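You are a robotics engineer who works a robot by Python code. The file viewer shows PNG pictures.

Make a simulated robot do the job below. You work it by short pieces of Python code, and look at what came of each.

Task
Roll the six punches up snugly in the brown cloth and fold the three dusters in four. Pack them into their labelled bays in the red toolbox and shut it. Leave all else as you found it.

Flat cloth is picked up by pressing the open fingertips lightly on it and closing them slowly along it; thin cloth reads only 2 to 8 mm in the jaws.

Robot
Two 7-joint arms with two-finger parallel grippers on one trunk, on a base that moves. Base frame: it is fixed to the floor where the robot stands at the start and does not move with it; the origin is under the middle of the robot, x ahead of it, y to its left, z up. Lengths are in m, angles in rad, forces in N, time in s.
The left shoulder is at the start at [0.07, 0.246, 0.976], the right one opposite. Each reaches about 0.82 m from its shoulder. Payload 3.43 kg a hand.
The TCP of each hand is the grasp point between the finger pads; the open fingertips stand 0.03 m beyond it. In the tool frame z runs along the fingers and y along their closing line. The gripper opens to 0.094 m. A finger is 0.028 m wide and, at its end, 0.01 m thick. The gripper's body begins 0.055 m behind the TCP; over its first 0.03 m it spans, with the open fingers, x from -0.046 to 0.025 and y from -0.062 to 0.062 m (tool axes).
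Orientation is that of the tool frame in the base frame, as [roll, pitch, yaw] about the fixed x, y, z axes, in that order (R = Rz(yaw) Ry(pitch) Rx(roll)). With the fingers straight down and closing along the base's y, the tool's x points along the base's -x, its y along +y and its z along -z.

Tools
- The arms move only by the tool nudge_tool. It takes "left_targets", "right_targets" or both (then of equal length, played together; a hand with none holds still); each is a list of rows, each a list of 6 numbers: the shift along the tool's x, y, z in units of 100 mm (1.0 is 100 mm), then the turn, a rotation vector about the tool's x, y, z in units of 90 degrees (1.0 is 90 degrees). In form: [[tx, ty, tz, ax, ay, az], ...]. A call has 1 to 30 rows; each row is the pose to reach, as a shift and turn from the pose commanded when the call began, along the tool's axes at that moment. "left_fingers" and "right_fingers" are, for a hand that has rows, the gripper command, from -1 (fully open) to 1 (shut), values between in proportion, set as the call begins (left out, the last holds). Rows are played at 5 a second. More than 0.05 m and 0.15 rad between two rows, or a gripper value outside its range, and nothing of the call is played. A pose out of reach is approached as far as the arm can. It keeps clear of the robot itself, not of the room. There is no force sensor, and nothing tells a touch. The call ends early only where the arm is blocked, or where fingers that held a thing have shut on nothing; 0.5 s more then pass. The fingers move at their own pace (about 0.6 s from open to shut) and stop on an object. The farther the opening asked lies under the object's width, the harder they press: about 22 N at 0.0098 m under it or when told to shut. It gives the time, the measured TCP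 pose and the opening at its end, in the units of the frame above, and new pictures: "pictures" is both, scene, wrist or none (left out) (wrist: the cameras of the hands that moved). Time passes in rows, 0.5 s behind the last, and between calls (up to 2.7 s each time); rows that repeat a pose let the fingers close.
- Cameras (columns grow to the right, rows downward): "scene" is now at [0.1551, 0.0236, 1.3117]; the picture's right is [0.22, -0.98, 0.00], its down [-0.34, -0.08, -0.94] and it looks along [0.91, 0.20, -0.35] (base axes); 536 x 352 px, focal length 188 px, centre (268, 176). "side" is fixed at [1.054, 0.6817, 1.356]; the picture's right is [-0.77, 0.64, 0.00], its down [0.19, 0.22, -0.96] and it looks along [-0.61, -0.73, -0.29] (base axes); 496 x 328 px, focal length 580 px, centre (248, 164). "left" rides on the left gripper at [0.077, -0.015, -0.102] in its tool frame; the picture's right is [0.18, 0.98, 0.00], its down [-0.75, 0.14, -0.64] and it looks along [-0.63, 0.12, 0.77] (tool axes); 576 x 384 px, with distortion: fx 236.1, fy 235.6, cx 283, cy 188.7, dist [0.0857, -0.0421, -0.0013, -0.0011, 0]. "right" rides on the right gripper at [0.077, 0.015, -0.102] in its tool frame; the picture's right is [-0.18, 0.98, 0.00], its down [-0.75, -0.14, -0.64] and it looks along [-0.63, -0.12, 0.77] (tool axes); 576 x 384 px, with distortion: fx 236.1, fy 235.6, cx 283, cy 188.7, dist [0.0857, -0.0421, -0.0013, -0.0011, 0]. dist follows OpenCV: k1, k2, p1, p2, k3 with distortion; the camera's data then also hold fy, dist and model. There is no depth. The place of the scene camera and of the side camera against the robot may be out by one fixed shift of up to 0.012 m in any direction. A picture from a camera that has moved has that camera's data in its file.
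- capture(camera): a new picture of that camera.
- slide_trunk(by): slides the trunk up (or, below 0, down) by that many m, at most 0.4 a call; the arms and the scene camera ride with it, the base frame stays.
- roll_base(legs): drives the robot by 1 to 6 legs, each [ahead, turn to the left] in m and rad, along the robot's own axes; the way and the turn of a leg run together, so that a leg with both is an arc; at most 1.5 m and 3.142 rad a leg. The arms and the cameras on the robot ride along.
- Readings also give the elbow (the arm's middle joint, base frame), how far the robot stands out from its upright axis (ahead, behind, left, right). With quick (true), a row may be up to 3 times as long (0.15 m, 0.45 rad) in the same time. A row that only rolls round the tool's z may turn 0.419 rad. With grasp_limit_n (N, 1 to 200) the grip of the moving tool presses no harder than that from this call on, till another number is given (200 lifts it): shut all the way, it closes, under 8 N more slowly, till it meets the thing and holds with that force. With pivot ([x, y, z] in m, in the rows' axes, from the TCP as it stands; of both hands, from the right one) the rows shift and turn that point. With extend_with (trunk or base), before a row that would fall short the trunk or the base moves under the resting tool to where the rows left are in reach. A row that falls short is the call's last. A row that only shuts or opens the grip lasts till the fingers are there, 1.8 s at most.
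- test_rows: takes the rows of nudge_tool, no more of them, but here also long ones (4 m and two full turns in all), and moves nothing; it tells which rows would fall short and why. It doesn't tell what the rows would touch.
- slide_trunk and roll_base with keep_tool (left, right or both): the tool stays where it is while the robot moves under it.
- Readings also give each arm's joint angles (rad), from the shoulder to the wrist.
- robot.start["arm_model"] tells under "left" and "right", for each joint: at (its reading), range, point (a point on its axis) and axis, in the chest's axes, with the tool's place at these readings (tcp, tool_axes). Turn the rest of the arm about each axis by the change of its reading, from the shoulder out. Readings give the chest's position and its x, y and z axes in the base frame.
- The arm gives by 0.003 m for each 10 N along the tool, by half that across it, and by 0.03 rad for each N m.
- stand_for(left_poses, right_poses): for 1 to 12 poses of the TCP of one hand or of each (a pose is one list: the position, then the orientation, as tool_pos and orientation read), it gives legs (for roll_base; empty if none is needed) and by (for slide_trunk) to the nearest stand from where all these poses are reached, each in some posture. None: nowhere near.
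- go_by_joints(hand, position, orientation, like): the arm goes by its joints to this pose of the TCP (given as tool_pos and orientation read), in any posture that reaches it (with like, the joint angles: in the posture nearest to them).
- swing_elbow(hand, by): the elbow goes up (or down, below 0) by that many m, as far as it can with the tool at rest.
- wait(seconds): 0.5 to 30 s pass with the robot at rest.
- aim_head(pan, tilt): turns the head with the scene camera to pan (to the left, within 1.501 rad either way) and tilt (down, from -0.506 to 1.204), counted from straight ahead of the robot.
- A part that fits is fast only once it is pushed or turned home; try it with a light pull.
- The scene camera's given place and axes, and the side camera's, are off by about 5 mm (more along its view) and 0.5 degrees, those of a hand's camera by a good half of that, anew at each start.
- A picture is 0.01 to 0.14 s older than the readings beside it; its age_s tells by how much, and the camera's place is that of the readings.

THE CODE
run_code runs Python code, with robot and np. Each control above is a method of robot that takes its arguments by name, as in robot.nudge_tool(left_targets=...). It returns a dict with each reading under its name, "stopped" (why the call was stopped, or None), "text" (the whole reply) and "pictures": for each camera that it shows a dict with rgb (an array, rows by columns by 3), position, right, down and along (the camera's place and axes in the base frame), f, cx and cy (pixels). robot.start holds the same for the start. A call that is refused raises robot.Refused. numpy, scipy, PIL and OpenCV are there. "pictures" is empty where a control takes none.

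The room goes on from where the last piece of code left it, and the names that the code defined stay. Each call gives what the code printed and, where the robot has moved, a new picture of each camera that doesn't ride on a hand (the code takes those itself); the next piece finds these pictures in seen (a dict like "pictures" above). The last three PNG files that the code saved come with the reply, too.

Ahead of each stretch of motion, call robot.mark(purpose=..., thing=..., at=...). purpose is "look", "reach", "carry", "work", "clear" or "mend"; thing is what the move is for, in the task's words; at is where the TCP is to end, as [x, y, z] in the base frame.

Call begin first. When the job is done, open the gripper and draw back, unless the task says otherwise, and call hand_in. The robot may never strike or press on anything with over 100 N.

Request:
begin()

```text
The code runs in /workdir/runs/start0.
time_s: 0.0
left_tool_pos: [0.3991, 0.2965, 1.2002]
left_orientation: [-3.14, 0.003, -3.14]
left_opening: 0.0941
left_joint angles: [2.96, 0.646, 0.77, 1.314, 0.62, -2.859, 1.749]
left_elbow: [0.135, 0.404, 1.212]
right_tool_pos: [0.3428, -0.1041, 1.2434]
right_orientation: [-3.142, 0.003, -3.14]
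right_opening: 0.0941
right_joint angles: [2.96, 0.272, 0.972, 1.187, 0.915, -2.822, 2.058]
right_elbow: [0.138, -0.301, 1.254]
trunk travel left (down, up): [-0.556, 0.284]
robot x, y, heading: [-0.0031, 0.001, -0.003]
stands out: [0.45, 0.27, 0.48, 0.38]
chest position: [0.0001, 0.0001, 0.9759]
chest axes: [[1.0, 0.0, -0.0001], [0.0, 1.0, -0.0001], [0.0001, 0.0001, 1.0]]
head pan, tilt: [0.22, 0.36]
at 0 s; pictures: scene, side
```

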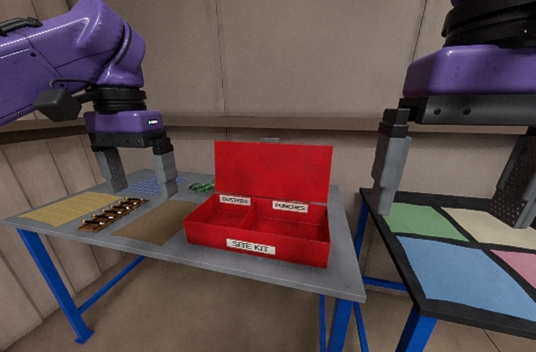

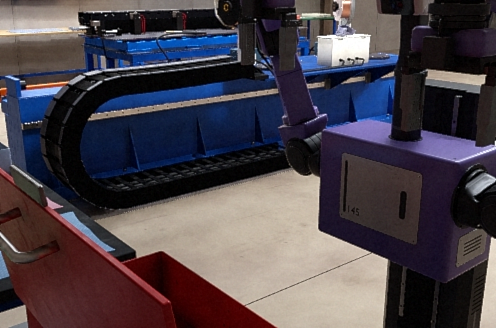

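```python
from PIL import Image
import cv2, json
def sv(p,name,s=2):
    im=Image.fromarray(p['rgb']); im=im.resize((im.width*s,im.height*s),Image.LANCZOS); im.save(name)
print({k:(v if k!='pictures' else list(v)) for k,v in robot.start.items()})
P={}
for c in ['scene','left','right']:
    r=robot.capture(camera=c)
    p=r['pictures'][c]; P[c]=p
    print(c,{k:v for k,v in p.items() if k!='rgb'})
    sv(p,c+'.png',3 if c=='scene' else 2)
```

```text
{'stopped': None, 'text': 'time_s: 0.0\nleft_tool_pos: [0.3991, 0.2965, 1.2002]\nleft_orientation: [-3.14, 0.003, -3.14]\nleft_opening: 0.0941\nleft_joint angles: [2.96, 0.646, 0.77, 1.314, 0.62, -2.859, 1.749]\nleft_elbow: [0.135, 0.404, 1.212]\nright_tool_pos: [0.3428, -0.1041, 1.2434]\nright_orientation: [-3.142, 0.003, -3.14]\nright_opening: 0.0941\nright_joint angles: [2.96, 0.272, 0.972, 1.187, 0.915, -2.822, 2.058]\nright_elbow: [0.138, -0.301, 1.254]\ntrunk travel left (down, up): [-0.556, 0.284]\nrobot x, y, heading: [-0.0031, 0.001, -0.003]\nstands out: [0.45, 0.27, 0.48, 0.38]\nchest position: [0.0001, 0.0001, 0.9759]\nchest axes: [[1.0, 0.0, -0.0001], [0.0, 1.0, -0.0001], [0.0001, 0.0001, 1.0]]\nhead pan, tilt: [0.22, 0.36]', 'time_s': 0.0, 'left_tool_pos': [0.3991, 0.2965, 1.2002], 'left_orientation': [-3.14, 0.003, -3.14], 'left_opening': 0.0941, 'left_joint angles': [2.96, 0.646, 0.77, 1.314, 0.62, -2.859, 1.749], 'left_elbow': [0.135, 0.404, 1.212], 'right_tool_pos': [0.3428, -0.1041, 1.2434], 'right_orientation': [-3.142, 0.003, -3.14], 'right_opening': 0.0941, 'right_joint angles': [2.96, 0.272, 0.972, 1.187, 0.915, -2.822, 2.058], 'right_elbow': [0.138, -0.301, 1.254], 'trunk travel left (down, up)': [-0.556, 0.284], 'robot x, y, heading': [-0.0031, 0.001, -0.003], 'stands out': [0.45, 0.27, 0.48, 0.38], 'chest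 position': [0.0001, 0.0001, 0.9759], 'chest axes': [[1.0, 0.0, -0.0001], [0.0, 1.0, -0.0001], [0.0001, 0.0001, 1.0]], 'head pan, tilt': [0.22, 0.36], 'pictures': ['scene', 'right', 'left', 'side'], 'arm_model': {'left': {'at': [2.95973, 0.64507, 0.77021, 1.31353, 0.61924, -2.85972, 1.74795], 'range': [[-1.15192, 2.96706], [-0.40143, 2.56563], [-2.56563, 2.56563], [0.03491, 2.51327], [-2.86234, 2.86234], [-2.86234, 2.86234], [-3.00197, 3.00197]], 'point': [[0.0699, 0.177, 0.0001], [0.0699, 0.2462, 0.0001], [0.0825, 0.2984, 0.0684], [0.1349, 0.4038, 0.236], [0.218, 0.384, 0.307], [0.3983, 0.2964, 0.4145], [0.3984, 0.2964, 0.3595]], 'axis': [[0.0, -1.0, -0.0001], [-0.9835, 0.0, 0.1808], [-0.1444, -0.6012, -0.7859], [0.6068, 0.5736, -0.5503], [-0.7926, 0.3851, -0.4727], [-0.8541, 0.1516, 0.4975], [-0.0029, 0.0008, 1.0]], 'slides': [False, False, False, False, False, False, False], 'tcp': [0.3988, 0.2963, 0.2245], 'tool_axes': [[-1.0, -0.0017, -0.0029], [-0.0017, 1.0, -0.0008], [0.0029, -0.0008, -1.0]]}, 'right': {'at': [2.96078, 0.27297, 0.97145, 1.18735, 0.9142, -2.82272, 2.05774], 'range': [[-1.15192, 2.96706], [-0.40143, 2.56563], [-2.56563, 2.56563], [0.03491, 2.51327], [-2.86234, 2.86234], [-2.86234, 2.86234], [-3.00197, 3.00197]], 'point': [[0.0699, -0.1772, 0.0001], [0.0699, -0.2464, 0.0001], [0.0849, -0.2698, 0.0823], [0.1377, -0.3009, 0.2778], [0.2018, -0.249, 0.3522], [0.342, -0.1043, 0.4576], [0.3422, -0.1043, 0.4026]], 'axis': [[0.0, -1.0, -0.0001], [0.9837, 0.0, -0.1797], [0.1731, -0.2697, 0.9473], [-0.7849, 0.5432, 0.2981], [0.6165, 0.6364, 0.4635], [0.7658, 0.4068, -0.498], [0.0029, -0.0002, -1.0]], 'slides': [False, False, False, False, False, False, False], 'tcp': [0.3426, -0.1043, 0.2676], 'tool_axes': [[-1.0, -0.0022, -0.0029], [-0.0022, 1.0, -0.0002], [0.0029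, -0.0002, -1.0]]}}}
scene {'position': array([0.1551, 0.0236, 1.3117]), 'right': array([ 2.186e-01, -9.758e-01,  1.000e-04]), 'down': array([-0.3437, -0.0771, -0.9359]), 'along': array([ 0.9133,  0.2046, -0.3522]), 'f': 187.9, 'cx': 268.0, 'cy': 176.0, 'age_s': 0.017}
left {'position': array([0.3221, 0.2821, 1.3018]), 'right': array([-0.1855,  0.9826, -0.0015]), 'down': array([0.7521, 0.143 , 0.6434]), 'along': array([ 0.6325,  0.1182, -0.7656]), 'f': 236.1, 'cx': 283.0, 'cy': 188.7, 'fy': 235.6, 'dist': array([ 0.0857, -0.0421, -0.0013, -0.0011,  0.    ]), 'model': 'radial', 'age_s': 0.041}
right {'position': array([ 0.2649, -0.0897,  1.345 ]), 'right': array([ 1.825e-01,  9.832e-01, -2.000e-04]), 'down': array([ 0.7525, -0.1396,  0.6436]), 'along': array([ 0.6329, -0.1175, -0.7654]), 'f': 236.1, 'cx': 283.0, 'cy': 188.7, 'fy': 235.6, 'dist': array([ 0.0857, -0.0421, -0.0013, -0.0011,  0.    ]), 'model': 'radial', 'age_s': 0.049}
at 0 s; pictures: scene.png, left.png, right.png
```

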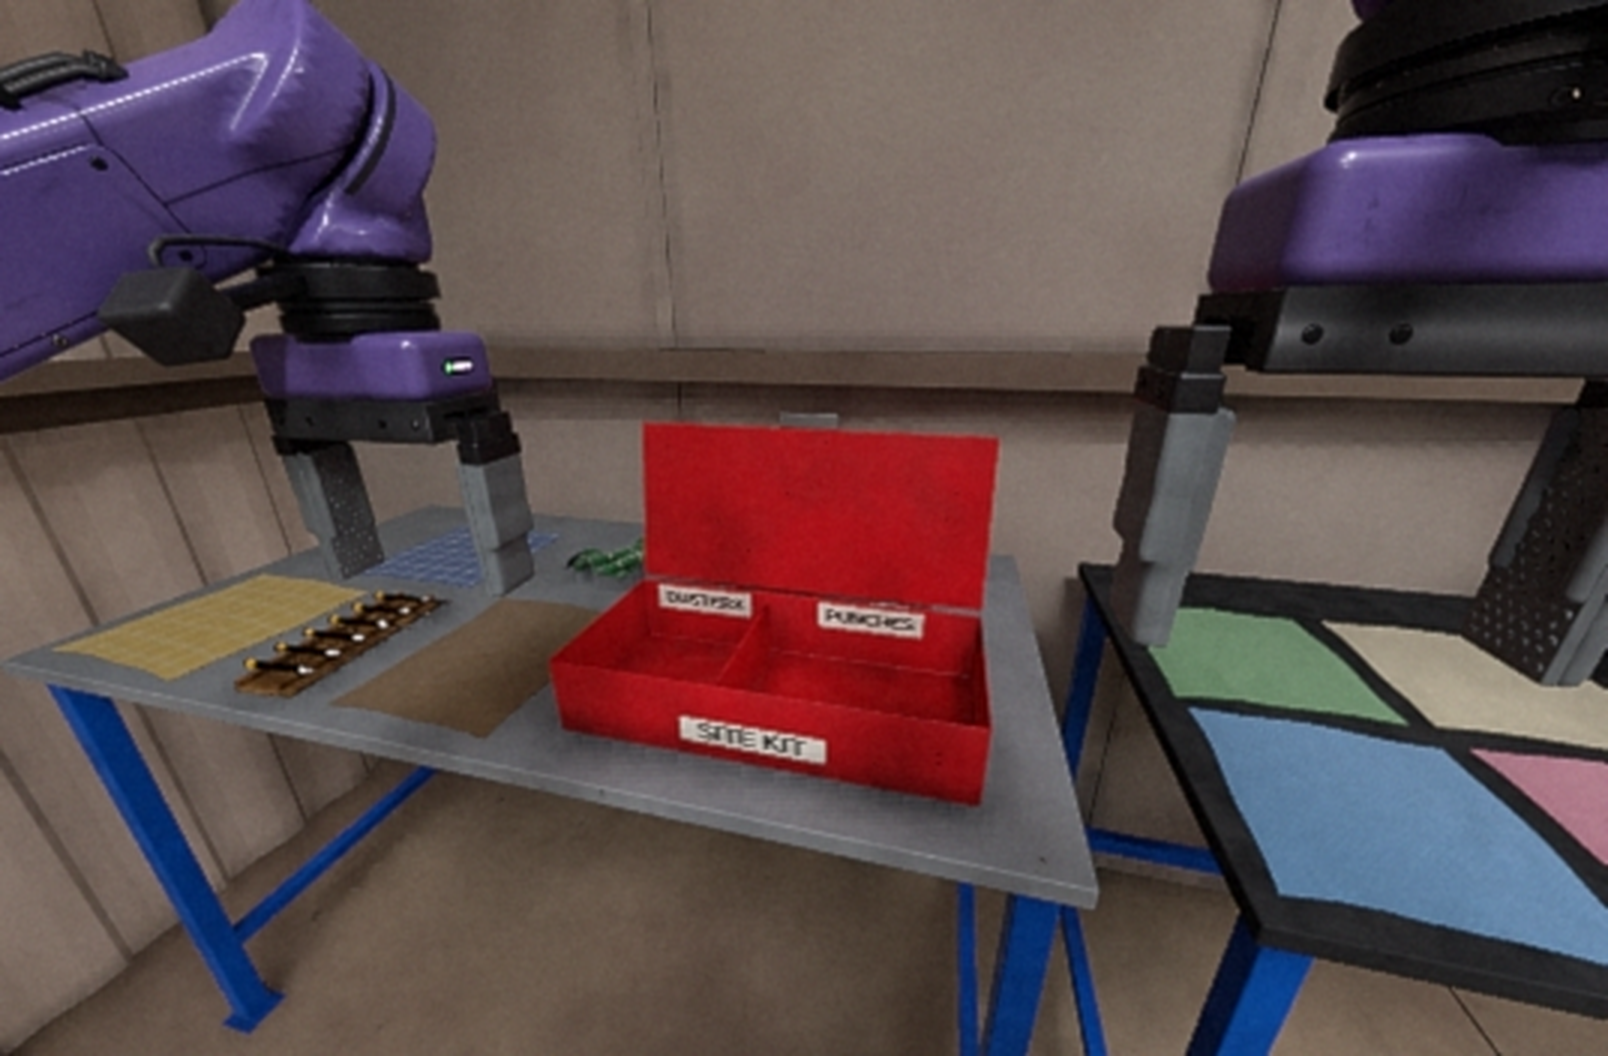

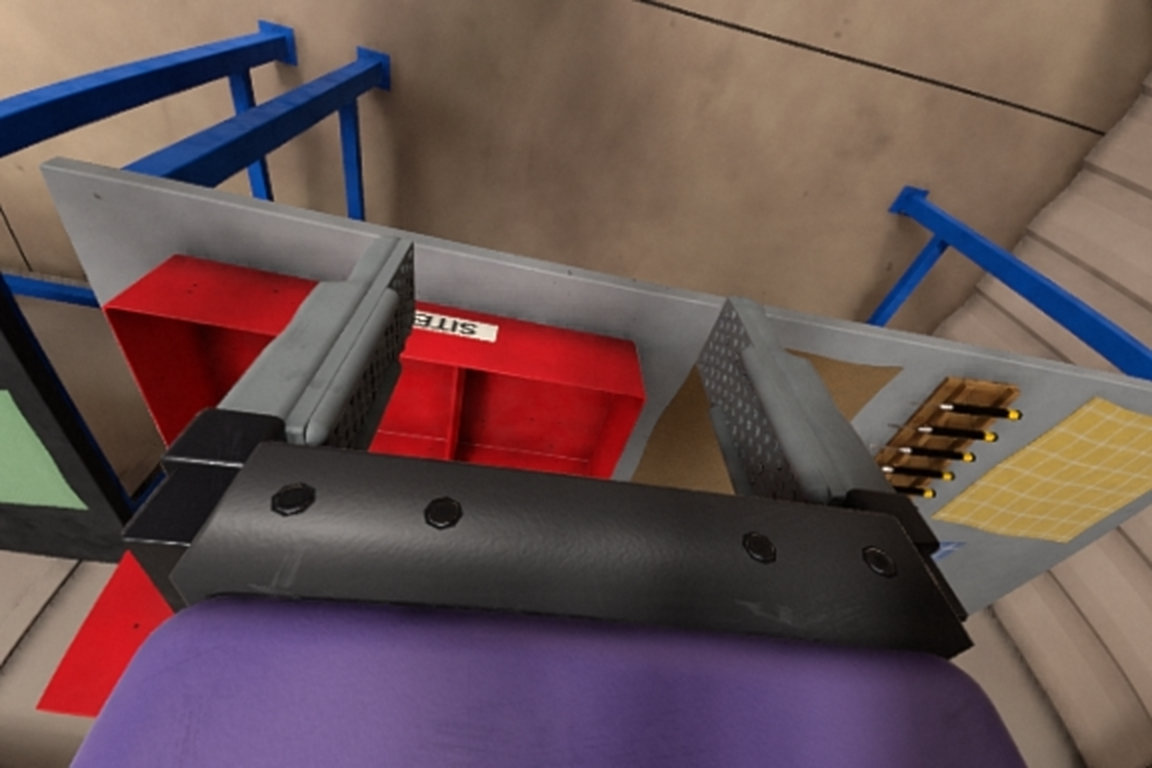

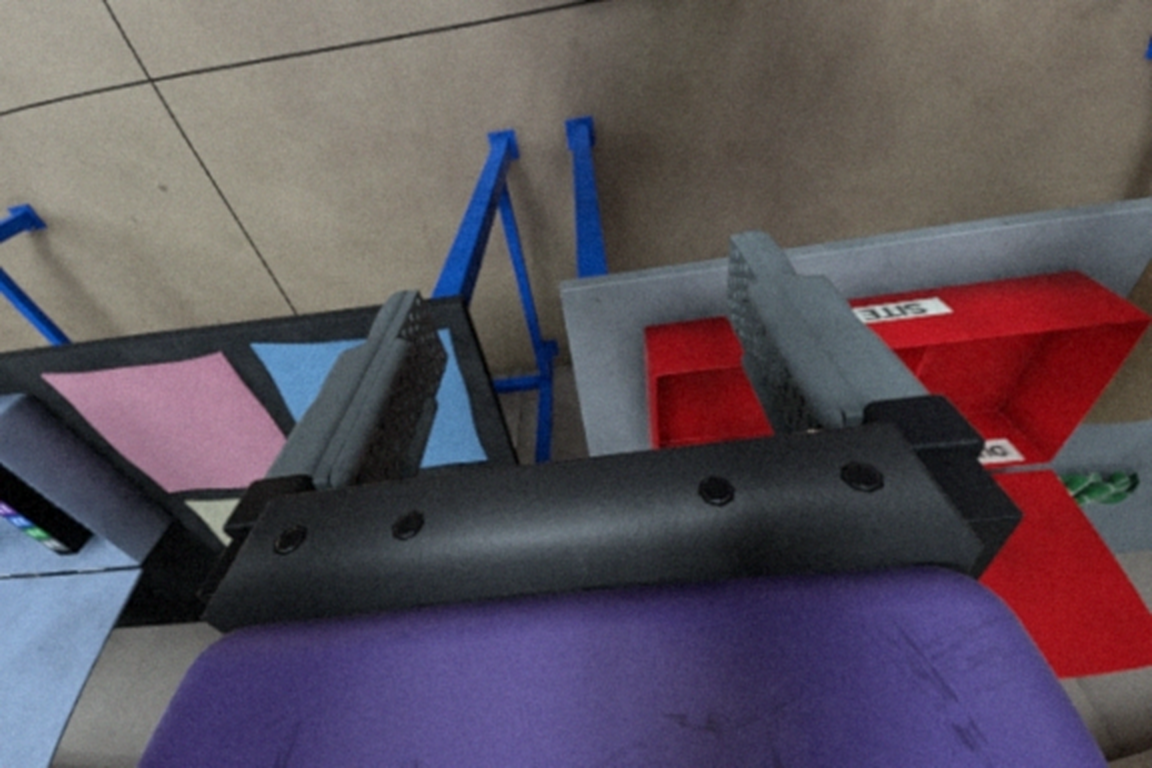

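```python
def ray(p,u,v):
    if 'dist' in p:
        K=np.array([[p['f'],0,p['cx']],[0,p['fy'],p['cy']],[0,0,1]])
        x,y=cv2.undistortPoints(np.array([[[u,v]]],float),K,np.array(p['dist']))[0,0]
    else:
        x,y=(u-p['cx'])/p['f'],(v-p['cy'])/p['f']
    d=x*np.array(p['right'])+y*np.array(p['down'])+np.array(p['along'])
    return np.array(p['position']),d/np.linalg.norm(d)
def S(u,v,s): return ((u+0.5)/s-0.5,(v+0.5)/s-0.5)
def tri(obs):
    A=np.zeros((3,3));b=np.zeros(3);R=[]
    for p,(u,v) in obs:
        o,d=ray(p,u,v);M=np.eye(3)-np.outer(d,d);A+=M;b+=M@o;R.append((o,M))
    X=np.linalg.solve(A,b)
    return X.round(4),[round(float(np.linalg.norm(M@(X-o))),4) for o,M in R]
def onz(p,uv,z):
    o,d=ray(p,*uv);return o+d*(z-o[2])/d[2]
def proj(p,X):
    X=np.atleast_2d(X)-np.array(p['position'])
    c=np.stack([X@np.array(p['right']),X@np.array(p['down']),X@np.array(p['along'])],1)
    x=c[:,0]/c[:,2];y=c[:,1]/c[:,2]
    if 'dist' in p:
        k1,k2,p1,p2,k3=p['dist'];r2=x*x+y*y;f=1+k1*r2+k2*r2*r2+k3*r2**3
        xd=x*f+2*p1*x*y+p2*(r2+2*x*x);yd=y*f+p1*(r2+2*y*y)+2*p2*x*y
        bad=(r2>2.6)|(c[:,2]<=0)
        out=np.stack([p['f']*xd+p['cx'],p['fy']*yd+p['cy']],1);out[bad]=-1000
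        return out
    out=np.stack([p['f']*x+p['cx'],p['f']*y+p['cy']],1);out[c[:,2]<=0]=-1000
    return out
sc,l,r_=P['scene'],P['left'],P['right']
print('table FR',tri([(sc,S(1098,890,3)),(l,S(42,166,2)),(r_,S(561,290,2))]))
print('box FR bottom',tri([(sc,S(979,804,3)),(l,S(176,255,2)),(r_,S(646,326,2))]))
print('box FR top',tri([(sc,S(991,732,3)),(l,S(105,307,2)),(r_,S(657,375,2))]))
print('box FL bottom',tri([(sc,S(563,727,3)),(l,S(636,343,2)),(r_,S(1080,271,2))]))
print('box FL top',tri([(sc,S(551,660,3)),(l,S(644,397,2)),(r_,S(1150,318,2))]))
print('lid TR',tri([(sc,S(998,438,3)),(l,S(37,709,2))]))
print('lid TL',tri([(sc,S(643,423,3)),(r_,S(1160,668,2))]))
print('brown FL',tri([(sc,S(331,704,3)),(l,S(903,367,2))]))
print('yellow FR',tri([(sc,S(166,680,3)),(l,S(1094,397,2))]))
print('yellow BR',tri([(sc,S(365,592,3)),(l,S(934,518,2))]))
print('yellow BL',tri([(sc,S(262,575,3)),(l,S(1066,543,2))]))
```

```text
table FR (array([ 0.5413, -0.1462,  0.852 ]), [0.0027, 0.0008, 0.0028])
box FR bottom (array([ 0.6052, -0.0518,  0.8599]), [0.003, 0.0007, 0.0029])
box FR top (array([ 0.6065, -0.0528,  0.9509]), [0.0004, 0.0015, 0.0014])
box FL bottom (array([0.6229, 0.4209, 0.8556]), [0.0018, 0.0009, 0.0013])
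box FL top (array([0.6228, 0.4189, 0.9489]), [0.0028, 0.0013, 0.002])
lid TR (array([ 0.8545, -0.0548,  1.1759]), [0.0011, 0.0011])
lid TL (array([0.9986, 0.4825, 1.1452]), [0.0043, 0.0043])
brown FL (array([0.6044, 0.7443, 0.8487]), [0.0009, 0.0009])
yellow FR (array([0.6042, 1.0181, 0.8435]), [0.0067, 0.0067])
yellow BR (array([0.8427, 0.9498, 0.87  ]), [0.0054, 0.0054])
yellow BL (array([0.8858, 1.2405, 0.8523]), [0.0081, 0.0081])
at 0 s; pictures: none, as the robot has not moved
```

```python
def ortho(p,x0,x1,y0,y1,z,res=0.001,grid=0.05,name=None):
    xs=np.arange(x1,x0,-res);ys=np.arange(y1,y0,-res)
    XX,YY=np.meshgrid(xs,ys,indexing='ij')
    uv=proj(p,np.stack([XX.ravel(),YY.ravel(),np.full(XX.size,z)],1)).astype(np.float32)
    im=cv2.remap(p['rgb'],uv[:,0].reshape(XX.shape),uv[:,1].reshape(XX.shape),cv2.INTER_CUBIC)
    im=np.ascontiguousarray(im)
    if grid:
        ov=im.copy()
        for gx in np.arange(np.ceil(x0/grid)*grid,x1,grid):
            i=int(round((x1-gx)/res));cv2.line(ov,(0,i),(im.shape[1],i),(255,255,255),1)
        for gy in np.arange(np.ceil(y0/grid)*grid,y1,grid):
            j=int(round((y1-gy)/res));cv2.line(ov,(j,0),(j,im.shape[0]),(255,255,255),1)
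        im=cv2.addWeighted(ov,0.25,im,0.75,0)
        for gx in np.arange(np.ceil(x0/grid)*grid,x1,grid):
            i=int(round((x1-gx)/res));cv2.putText(im,'%.2f'%gx,(2,i-2),0,0.4,(0,255,255),1)
        for gy in np.arange(np.ceil(y0/grid)*grid,y1,grid):
            j=int(round((y1-gy)/res));cv2.putText(im,'%.2f'%gy,(j+2,12),0,0.4,(0,255,255),1)
    if name: Image.fromarray(im).save(name)
    return im
ortho(sc,0.45,1.5,-0.25,1.45,0.853,0.00125,0.1,'o1.png')
ortho(l,0.45,1.5,-0.25,1.45,0.853,0.00125,0.1,'o2.png')
def crop(p,u0,v0,u1,v1,s,name):
    im=Image.fromarray(p['rgb'][v0:v1,u0:u1]);im=im.resize((im.width*s,im.height*s),Image.BICUBIC);im.save(name)
crop(sc,0,150,240,260,6,'c1.png')
```

```text
at 0 s; pictures: o1.png, o2.png, c1.png
```

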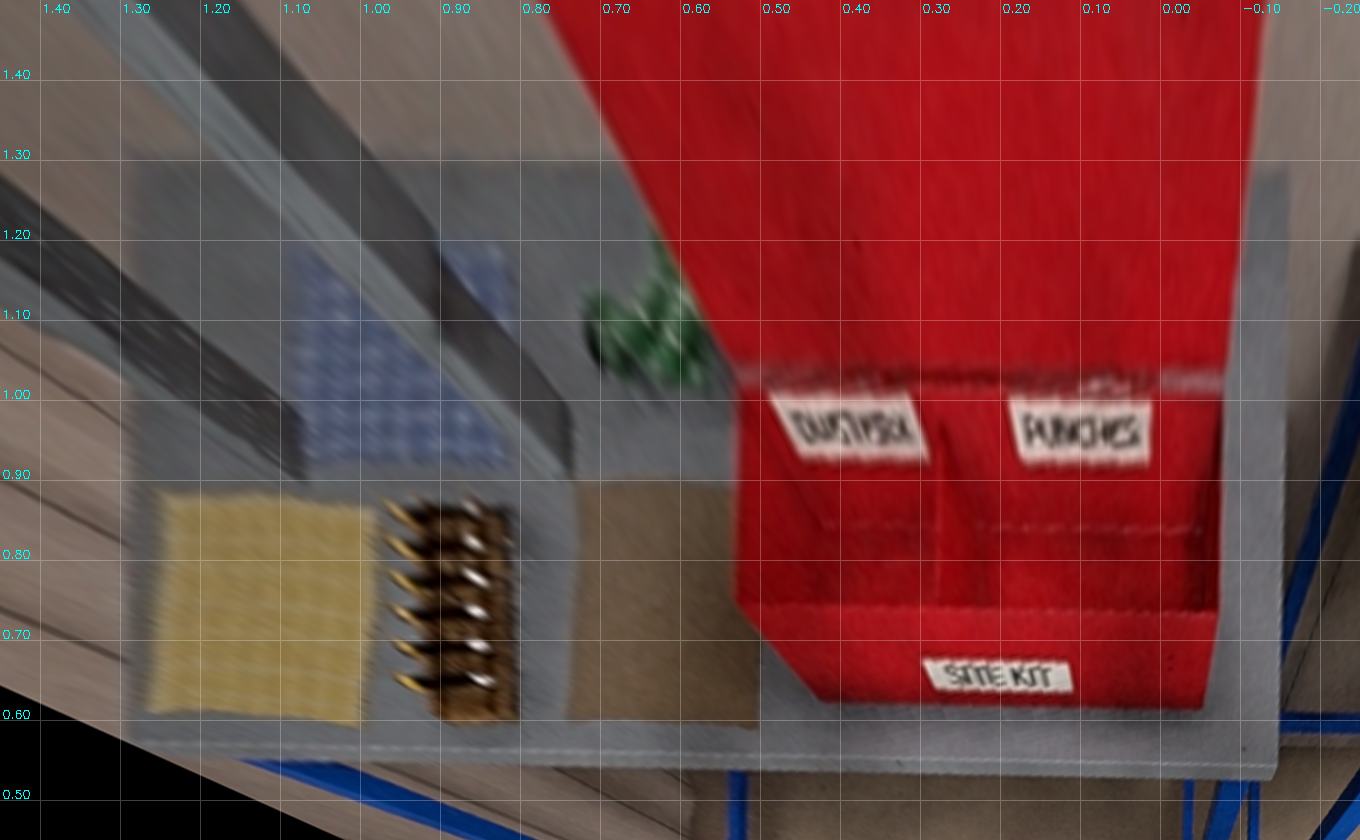

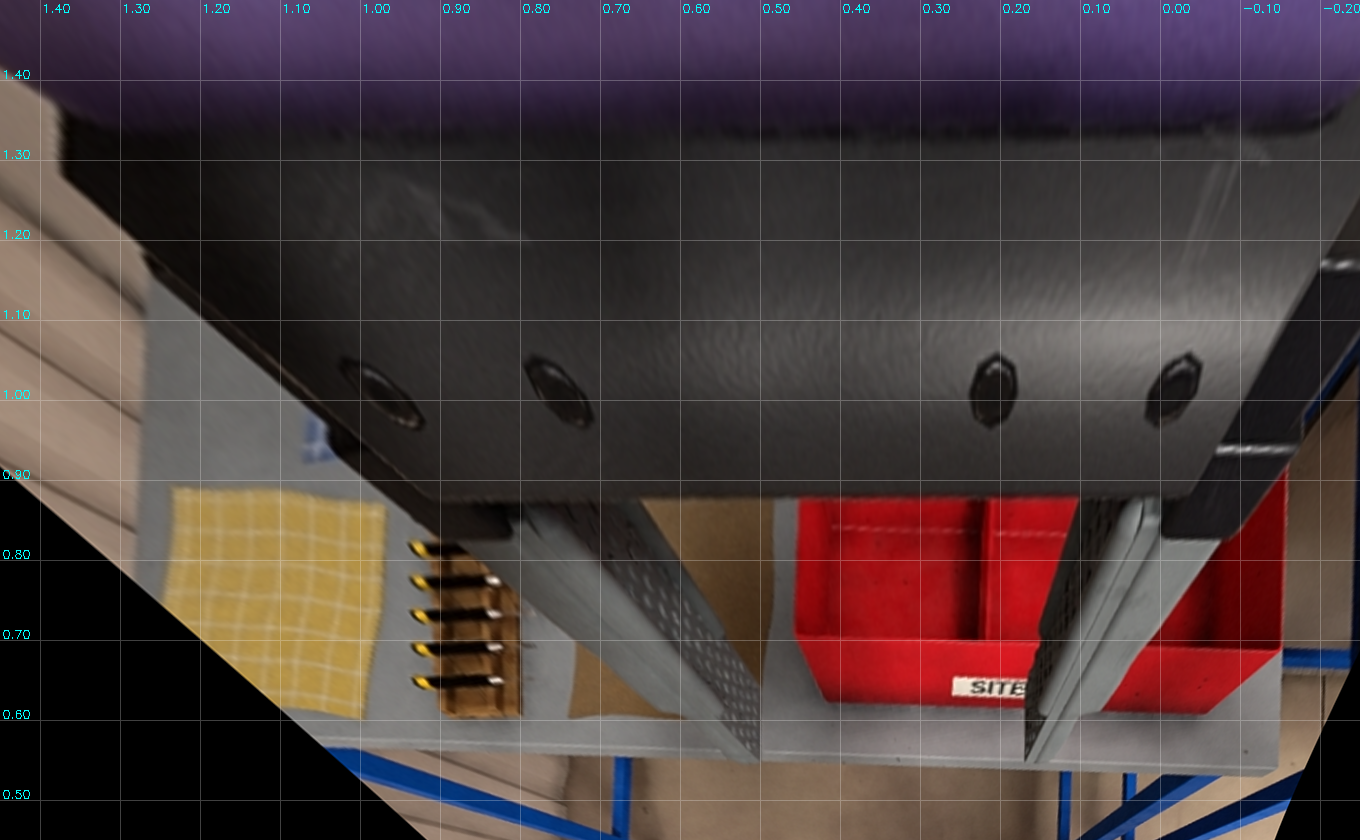

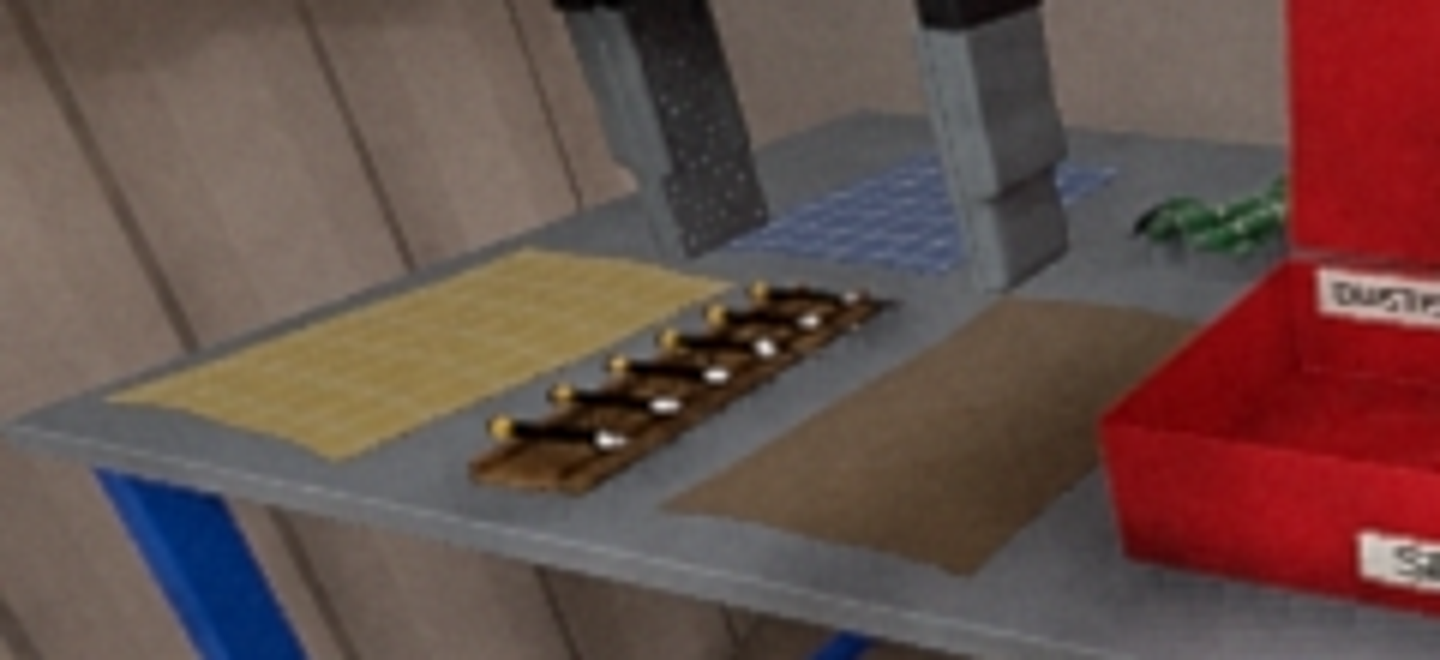

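```python
for uv in [(940,325),(1030,230),(1100,135),(1150,65),(908,203),(374,68),(278,42)]:
    print(uv,onz(l,S(*uv,2),0).round(3))
for uv in [(250,1010),(130,960),(300,830),(20,1030)]:
    print(uv,onz(sc,S(*uv,3),0).round(3))
ortho(l,-0.3,1.6,-0.6,2.2,0.0,0.0025,0.2,'o2.png')
sv(robot.start['pictures']['side'],'side.png',3)
crop(r_,500,200,576,290,10,'c1.png')
```

```text
(940, 325) [0.96  1.613 0.   ]
(1030, 230) [0.637 1.64  0.   ]
(1100, 135) [0.39  1.626 0.   ]
(1150, 65) [0.224 1.63  0.   ]
(908, 203) [0.628 1.266 0.   ]
(374, 68) [ 0.576 -0.115  0.   ]
(278, 42) [ 0.569 -0.316  0.   ]
(250, 1010) [0.616 1.277 0.   ]
(130, 960) [0.633 1.638 0.   ]
(300, 830) [0.977 1.621 0.   ]
(20, 1030) [0.491 1.68  0.   ]
at 0 s; pictures: o2.png, side.png, c1.png
```

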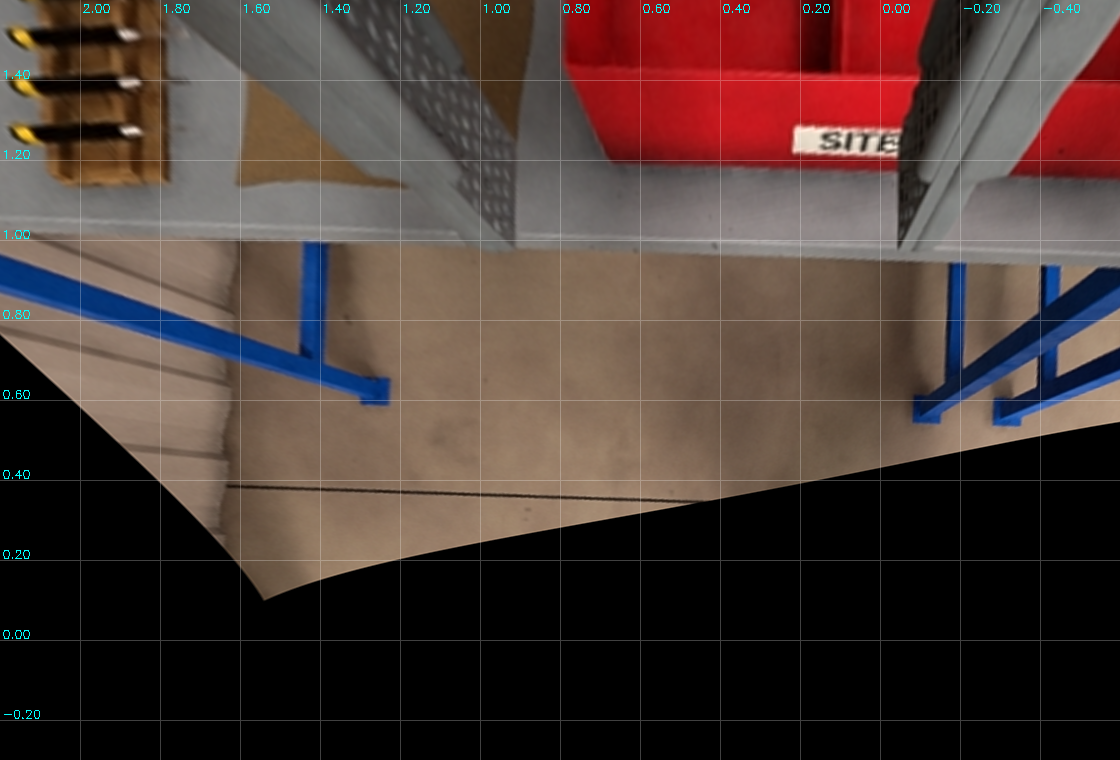

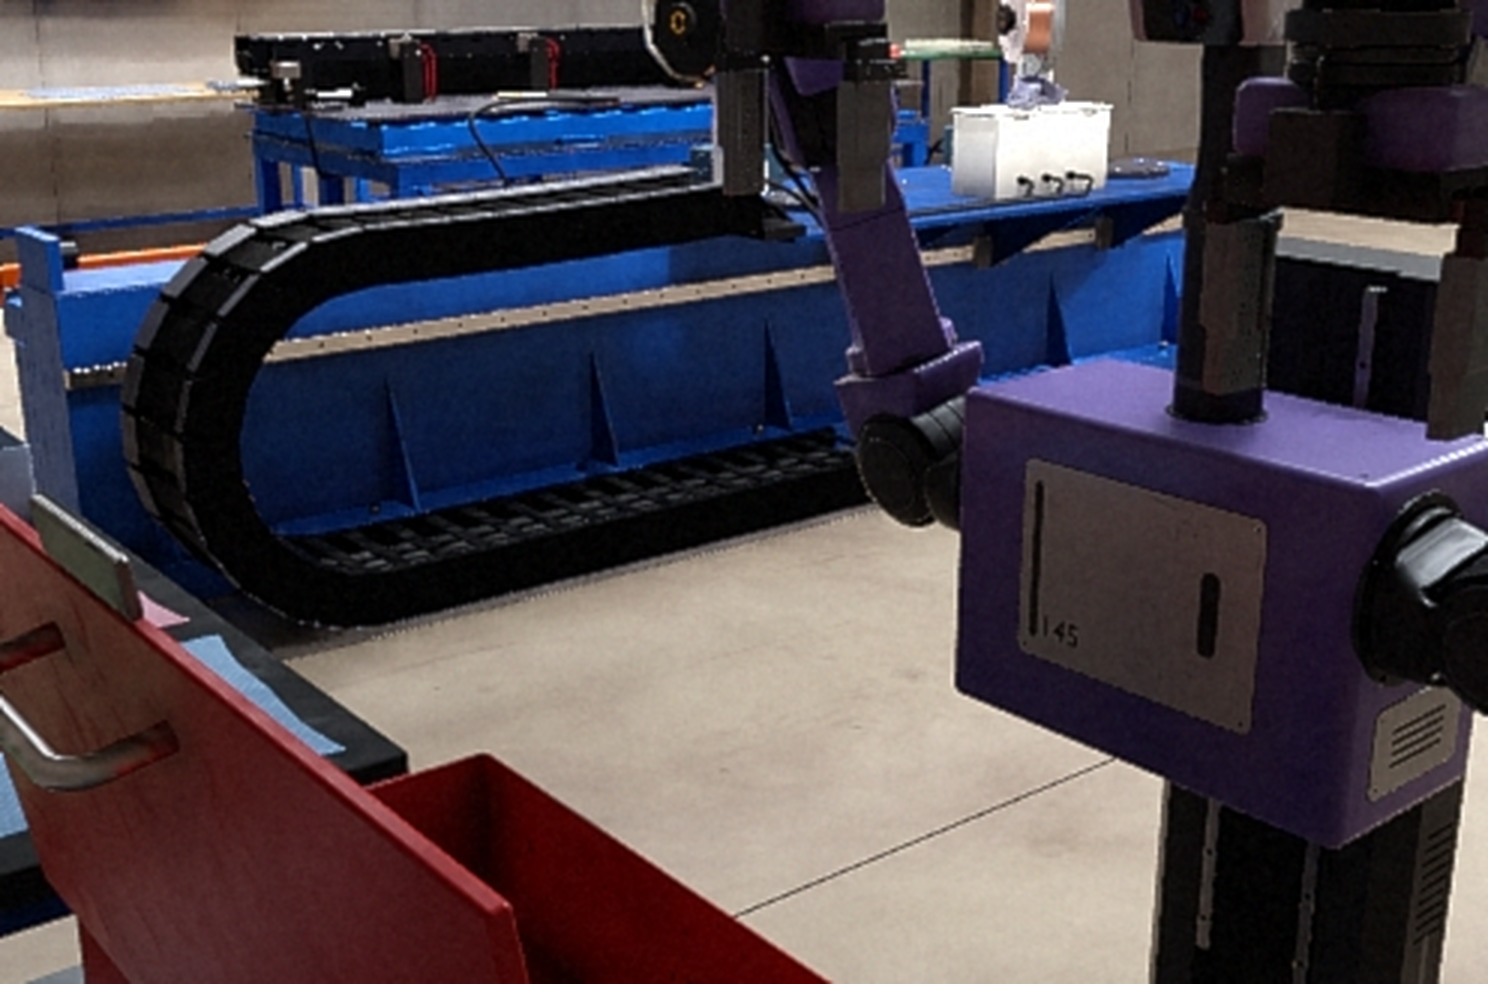

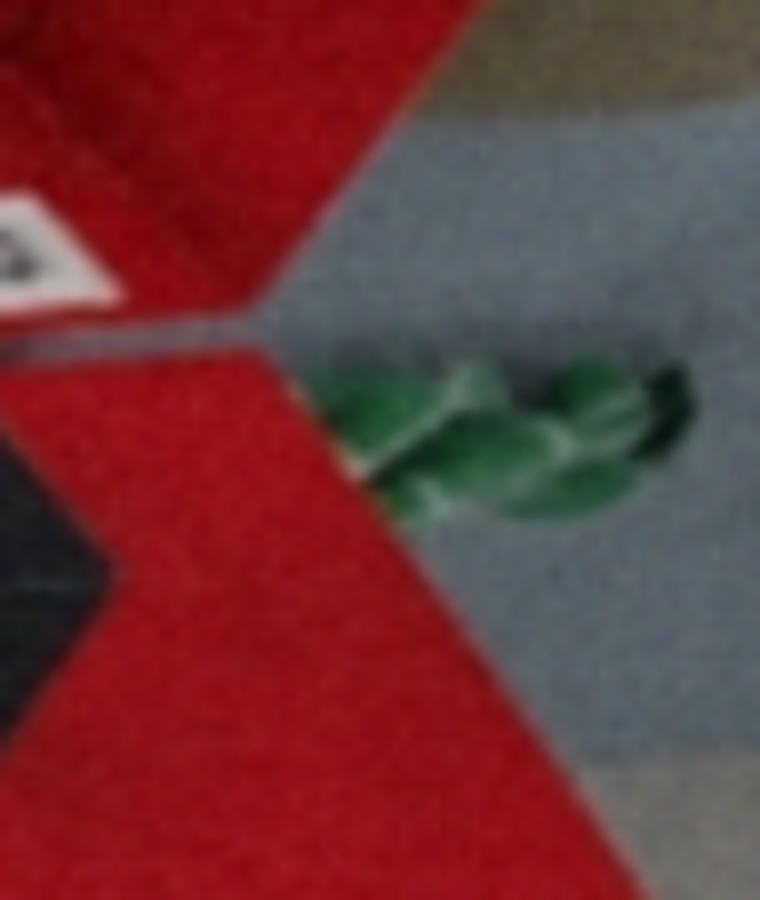

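```python
from scipy.spatial.transform import Rotation as Rot, Slerp
from scipy.optimize import least_squares
AM=robot.start['arm_model']
def rodr(a,t):
    K=np.array([[0,-a[2],a[1]],[a[2],0,-a[0]],[-a[1],a[0],0]]);return np.eye(3)+np.sin(t)*K+(1-np.cos(t))*K@K
MM={h:dict(at=np.array(m['at']),rng=np.array(m['range']),pt=np.array(m['point']),ax=np.array(m['axis'])/np.linalg.norm(m['axis'],axis=1)[:,None],tcp=np.array(m['tcp']),R=np.array(m['tool_axes']).T) for h,m in AM.items()}
def fk(h,q,full=False):
    m=MM[h];R=np.eye(3);t=np.zeros(3);pts=[];axs=[]
    for i in range(7):
        pts.append(R@m['pt'][i]+t);axs.append(R@m['ax'][i])
        Ri=rodr(m['ax'][i],q[i]-m['at'][i]);ti=m['pt'][i]-Ri@m['pt'][i]
        t=R@ti+t;R=R@Ri
    if full: return R@m['tcp']+t,R@m['R'],np.array(pts),np.array(axs)
    return R@m['tcp']+t,R@m['R']
def ik(h,p,R,q0,n=100,marg=0.03):
    m=MM[h];q=np.array(q0,float);lo=m['rng'][:,0]+marg;hi=m['rng'][:,1]-marg;q=np.clip(q,lo,hi)
    for it in range(n):
        pp,RR,pts,axs=fk(h,q,True)
        e=np.r_[p-pp,0.3*Rot.from_matrix(R@RR.T).as_rotvec()]
        if np.linalg.norm(e)<2e-4:break
        J=np.vstack([np.cross(axs,pp-pts).T,0.3*axs.T])
        free=np.ones(7,bool)
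        for k in range(3):
            Jf=J*free;dq=Jf.T@np.linalg.solve(Jf@Jf.T+1e-4*np.eye(6),e)
            b=((q<=lo)&(dq<0))|((q>=hi)&(dq>0))
            if not b.any():break
            free&=~b
        s=np.abs(dq).max()
        if s>0.25:dq*=0.25/s
        q=np.clip(q+dq,lo,hi)
    return q,np.linalg.norm(e)
RD=np.diag([-1.,1,-1])
def Rz(a):return Rot.from_euler('z',a,degrees=True).as_matrix()
def Ry(a):return Rot.from_euler('y',a,degrees=True).as_matrix()
def Rx(a):return Rot.from_euler('x',a,degrees=True).as_matrix()
sd=robot.start['pictures']['side']
def ony(p,uv,y):
    o,d=ray(p,*uv);return o+d*(y-o[1])/d[1]
for uv in [(1378,492),(1338,848)]: print('chest L',ony(sd,S(*uv,3),0.15).round(3))
for uv in [(968,393),(957,688)]: print('chest R',ony(sd,S(*uv,3),-0.15).round(3))
for y in (0.06,0.08,0.1):print('col',ony(sd,S(1162,850,3),-y).round(3),ony(sd,S(1410,900,3),y).round(3),ony(sd,S(1450,900,3),y).round(3))
for dz in (-0.1,-0.2,-0.3,-0.38):
    print('tcp below shoulder',dz)
    for y in (0.55,0.4,0.25,0.1,0,-0.1,-0.2):
        s=''
        for x in np.arange(0.15,0.8,0.05):
            q=MM['left']['at'].copy()
            for a in np.linspace(0,1,8)[1:]:
                q,e=ik('left',MM['left']['tcp']*(1-a)+a*np.array([x,y,dz]),RD,q,30)
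            s+=' %.2f'%x if e<2e-3 else '   . '
        print('%5.2f'%y,s)
```

```text
chest L [0.103 0.15  1.045]
chest L [0.104 0.15  0.802]
chest R [ 0.148 -0.15   1.058]
chest R [ 0.147 -0.15   0.828]
col [-0.002 -0.06   0.676] [-0.179  0.06   0.618] [-0.249  0.06   0.592]
col [-0.031 -0.08   0.658] [-0.14   0.08   0.642] [-0.207  0.08   0.617]
col [-0.059 -0.1    0.639] [-0.1    0.1    0.666] [-0.165  0.1    0.641]
tcp below shoulder -0.1
 0.55  0.15 0.20 0.25 0.30 0.35 0.40 0.45 0.50 0.55 0.60   .    .    . 
 0.40    .    .    .  0.30 0.35 0.40 0.45 0.50 0.55 0.60 0.65   .    . 
 0.25    .    .    .    .  0.35 0.40 0.45 0.50 0.55 0.60 0.65   .    . 
 0.10    .    .    .  0.30 0.35 0.40 0.45 0.50 0.55 0.60 0.65   .    . 
 0.00  0.15 0.20 0.25 0.30 0.35 0.40 0.45 0.50 0.55 0.60   .    .    . 
-0.10  0.15 0.20 0.25 0.30 0.35 0.40 0.45 0.50 0.55   .    .    .    . 
-0.20    .  0.20 0.25 0.30 0.35 0.40   .    .    .    .    .    .    . 
tcp below shoulder -0.2
 0.55    .  0.20 0.25 0.30 0.35 0.40 0.45 0.50 0.55 0.60   .    .    . 
 0.40    .    .    .  0.30 0.35 0.40 0.45 0.50 0.55 0.60 0.65   .    . 
 0.25    .    .    .    .  0.35 0.40 0.45 0.50 0.55 0.60 0.65   .    . 
 0.10    .    .    .  0.30 0.35 0.40 0.45 0.50 0.55 0.60 0.65   .    . 
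 0.00  0.15 0.20 0.25 0.30 0.35 0.40 0.45 0.50 0.55 0.60   .    .    . 
-0.10  0.15 0.20 0.25 0.30 0.35 0.40 0.45 0.50 0.55   .    .    .    . 
-0.20    .    .  0.25 0.30 0.35 0.40 0.45   .    .    .    .    .    . 
tcp below shoulder -0.3
 0.55  0.15 0.20   .  0.30 0.35 0.40 0.45 0.50 0.55 0.60   .    .    . 
 0.40    .    .    .  0.30 0.35 0.40 0.45 0.50 0.55 0.60 0.65   .    . 
 0.25    .    .    .    .  0.35 0.40 0.45 0.50 0.55 0.60 0.65   .    . 
 0.10    .    .    .  0.30 0.35 0.40 0.45 0.50 0.55 0.60 0.65   .    . 
 0.00  0.15 0.20 0.25 0.30 0.35 0.40 0.45 0.50 0.55 0.60   .    .    . 
-0.10  0.15 0.20 0.25 0.30 0.35 0.40 0.45 0.50 0.55   .    .    .    . 
-0.20  0.15 0.20 0.25 0.30 0.35 0.40   .    .    .    .    .    .    . 
tcp below shoulder -0.38
 0.55    .  0.20   .  0.30 0.35 0.40 0.45 0.50 0.55   .    .    .    . 
 0.40    .    .  0.25 0.30 0.35 0.40 0.45 0.50 0.55 0.60   .    .    . 
 0.25    .    .  0.25 0.30 0.35 0.40 0.45 0.50 0.55 0.60 0.65   .    . 
 0.10    .  0.20 0.25 0.30 0.35 0.40 0.45 0.50 0.55 0.60 0.65   .    . 
 0.00  0.15 0.20 0.25 0.30 0.35 0.40 0.45 0.50 0.55 0.60   .    .    . 
-0.10  0.15 0.20 0.25 0.30 0.35 0.40 0.45 0.50 0.55   .    .    .    . 
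-0.20  0.15 0.20 0.25 0.30 0.35 0.40   .    .    .    .    .    .    .
at 0 s; pictures: none, as the robot has not moved
```

```python
def brief(r):
    print('t',r['time_s'],'stopped',r['stopped'],'base',r['robot x, y, heading'],'chest',r['chest position'])
    for h in('left','right'):print(' ',h,r[h+'_tool_pos'],r[h+'_orientation'],'open',r[h+'_opening'],'q',r[h+'_joint angles'],'elb',r[h+'_elbow'])
robot.mark(purpose='reach',thing='the six punches',at=[0.68,0.95,1.38])
r=robot.slide_trunk(by=0.18);brief(r)
a=np.arctan2(0.66,0.28)
r=robot.roll_base(legs=[[0,a+0.003],[float(np.hypot(0.283,0.66)),0],[0,-a-0.03]]);brief(r)
robot.mark(purpose='look',thing='the brown cloth and the punches',at=r['left_tool_pos'])
r=robot.aim_head(pan=0.15,tilt=0.98);brief(r);print(r['text'])
ST=r
s1=r['pictures']['scene'];sv(s1,'scene.png',3)
ortho(s1,0.5,1.35,0.2,1.35,0.853,0.001,0.05,'o1.png')
```

```text
t 2.5 stopped None base [-0.0031, 0.001, -0.003] chest [0.0001, 0.0001, 1.1565]
  left [0.3985, 0.2969, 1.3798] [-3.142, 0.003, -3.142] open 0.0941 q [2.958, 0.653, 0.777, 1.321, 0.614, -2.859, 1.752] elb [0.135, 0.406, 1.391]
  right [0.3429, -0.1046, 1.4232] [-3.142, 0.003, -3.14] open 0.0941 q [2.958, 0.278, 0.976, 1.192, 0.904, -2.817, 2.054] elb [0.138, -0.302, 1.434]
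t 12.5 stopped None base [0.2757, 0.6676, -0.015] chest [0.28, 0.6663, 1.1558]
  left [0.6836, 0.9566, 1.3799] [-3.14, 0.003, 3.128] open 0.0941 q [2.96, 0.646, 0.77, 1.314, 0.618, -2.859, 1.747] elb [0.421, 1.067, 1.392]
  right [0.6214, 0.5575, 1.4232] [-3.14, 0.002, 3.128] open 0.0941 q [2.962, 0.271, 0.969, 1.187, 0.913, -2.819, 2.053] elb [0.413, 0.364, 1.434]
t 13.9 stopped None base [0.2757, 0.6676, -0.014] chest [0.28, 0.6657, 1.1559]
  left [0.6835, 0.9562, 1.38] [-3.14, 0.002, 3.129] open 0.0941 q [2.958, 0.646, 0.77, 1.314, 0.618, -2.857, 1.747] elb [0.421, 1.068, 1.3921]
  right [0.6216, 0.557, 1.4232] [3.142, 0.002, 3.129] open 0.0941 q [2.962, 0.271, 0.969, 1.187, 0.913, -2.819, 2.053] elb [0.413, 0.364, 1.434]
time_s: 13.9
left_tool_pos: [0.6835, 0.9562, 1.38]
left_orientation: [-3.14, 0.002, 3.129]
left_opening: 0.0941
left_joint angles: [2.958, 0.646, 0.77, 1.314, 0.618, -2.857, 1.747]
left_elbow: [0.421, 1.068, 1.3921]
right_tool_pos: [0.6216, 0.557, 1.4232]
right_orientation: [3.142, 0.002, 3.129]
right_opening: 0.0941
right_joint angles: [2.962, 0.271, 0.969, 1.187, 0.913, -2.819, 2.053]
right_elbow: [0.413, 0.364, 1.434]
trunk travel left (down, up): [-0.736, 0.104]
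robot x, y, heading: [0.2757, 0.6676, -0.014]
stands out: [0.45, 0.27, 0.48, 0.38]
chest position: [0.28, 0.6657, 1.1559]
chest axes: [[0.9999, -0.0145, -0.0001], [0.0145, 0.9999, 0.0], [0.0001, 0.0, 1.0]]
head pan, tilt: [0.152, 0.977]
at 14 s; pictures: scene, side, scene.png, o1.png
```

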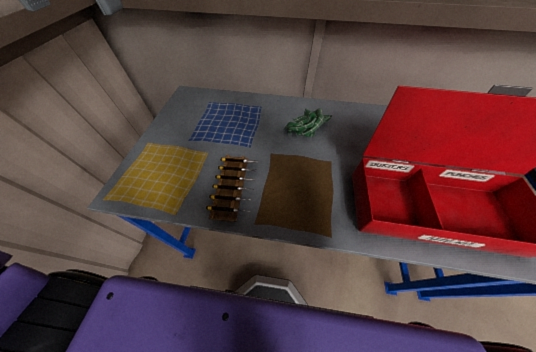

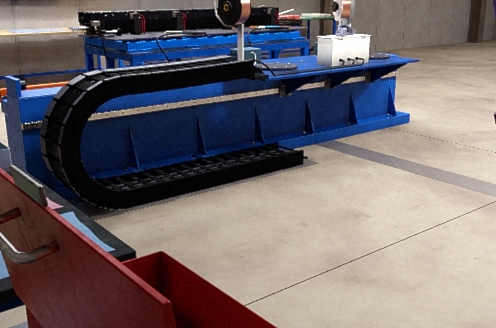

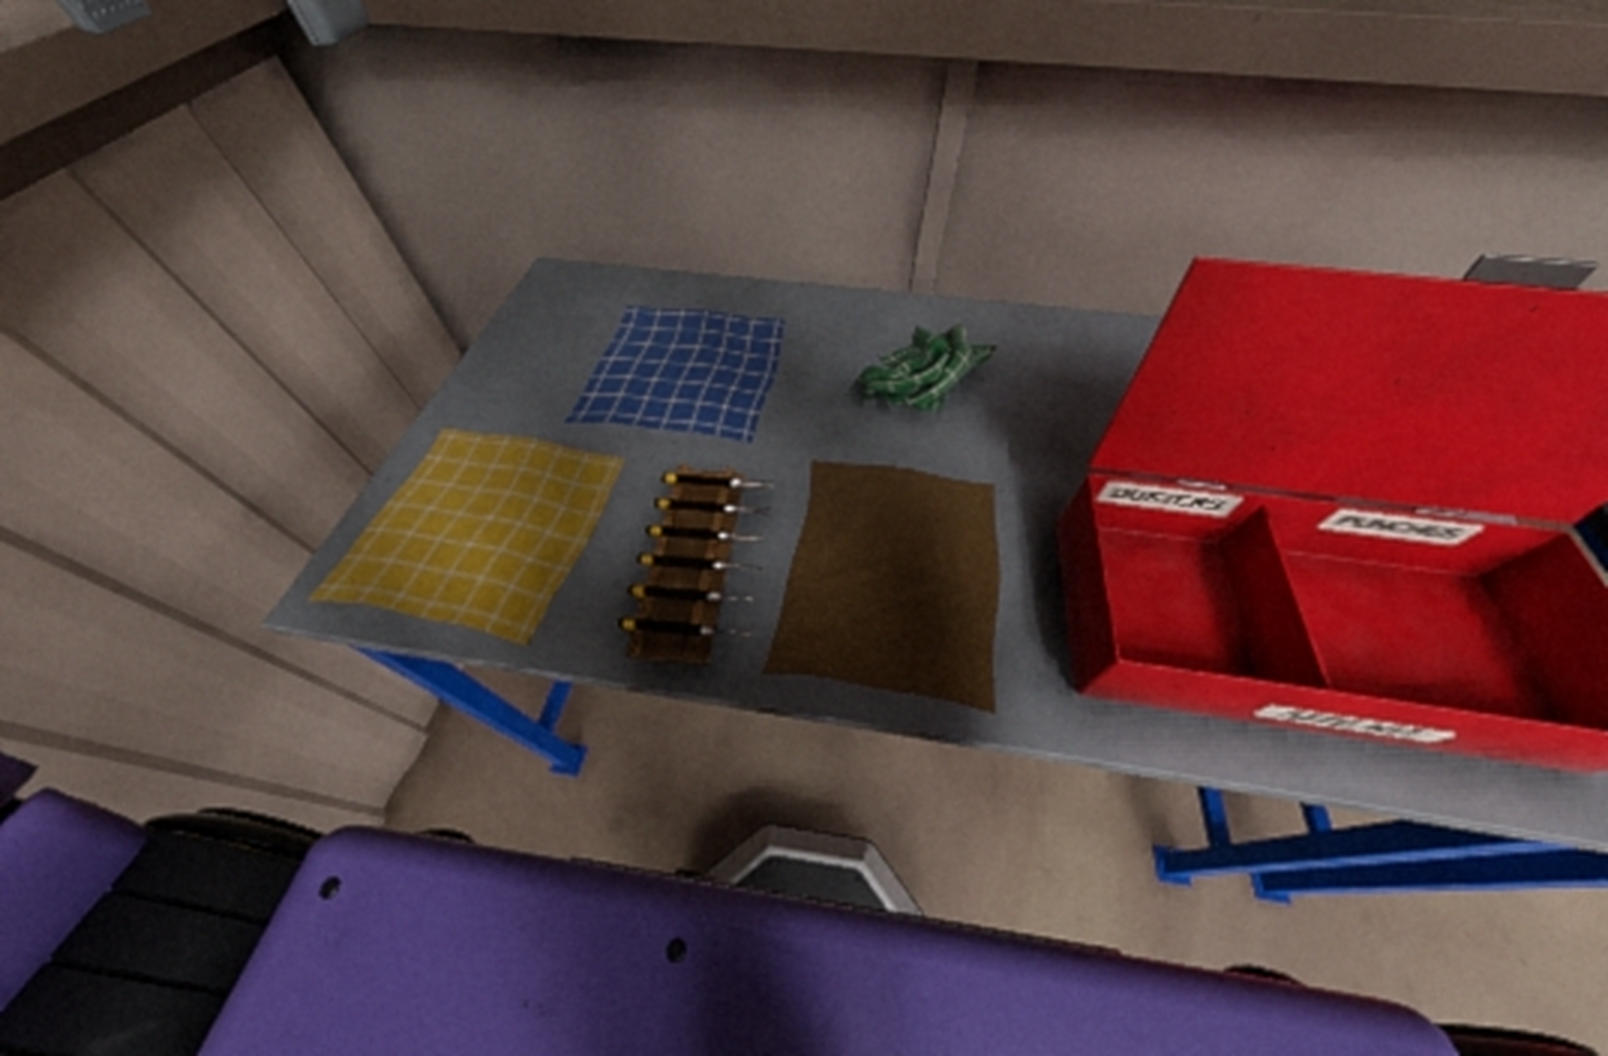

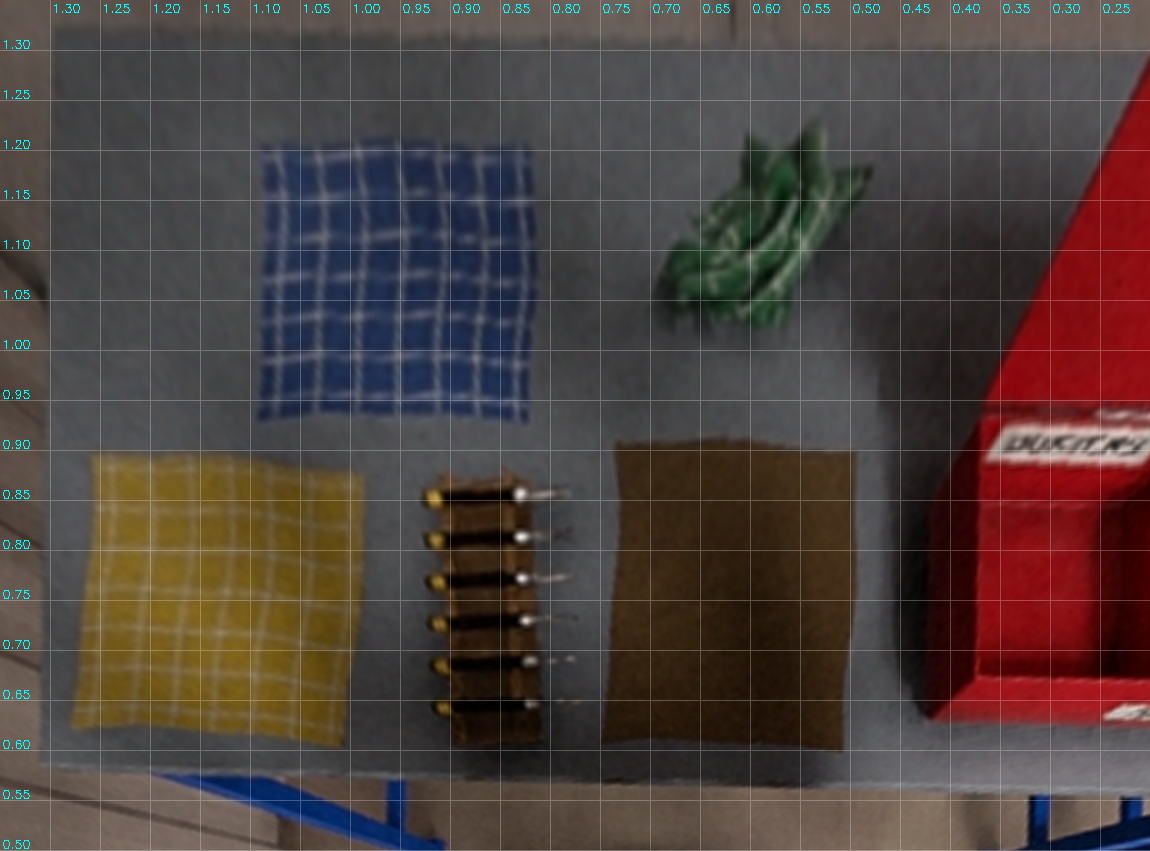

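```python
def cap(c,n=4):
    ps=[robot.capture(camera=c)['pictures'][c] for i in range(n)]
    p=dict(ps[-1]);p['rgb']=np.clip(np.mean([q['rgb'].astype(float) for q in ps],0)+0.5,0,255).astype(np.uint8);return p
s1=cap('scene',8);l1=cap('left',8);r1=cap('right',8)
sv(l1,'left.png',2);sv(r1,'right.png',2)
crop(s1,190,90,360,250,7,'c1.png')
print(robot.capture(camera='scene')['text'][:200])
```

```text
taken
at 14 s; pictures: left.png, right.png, c1.png
```

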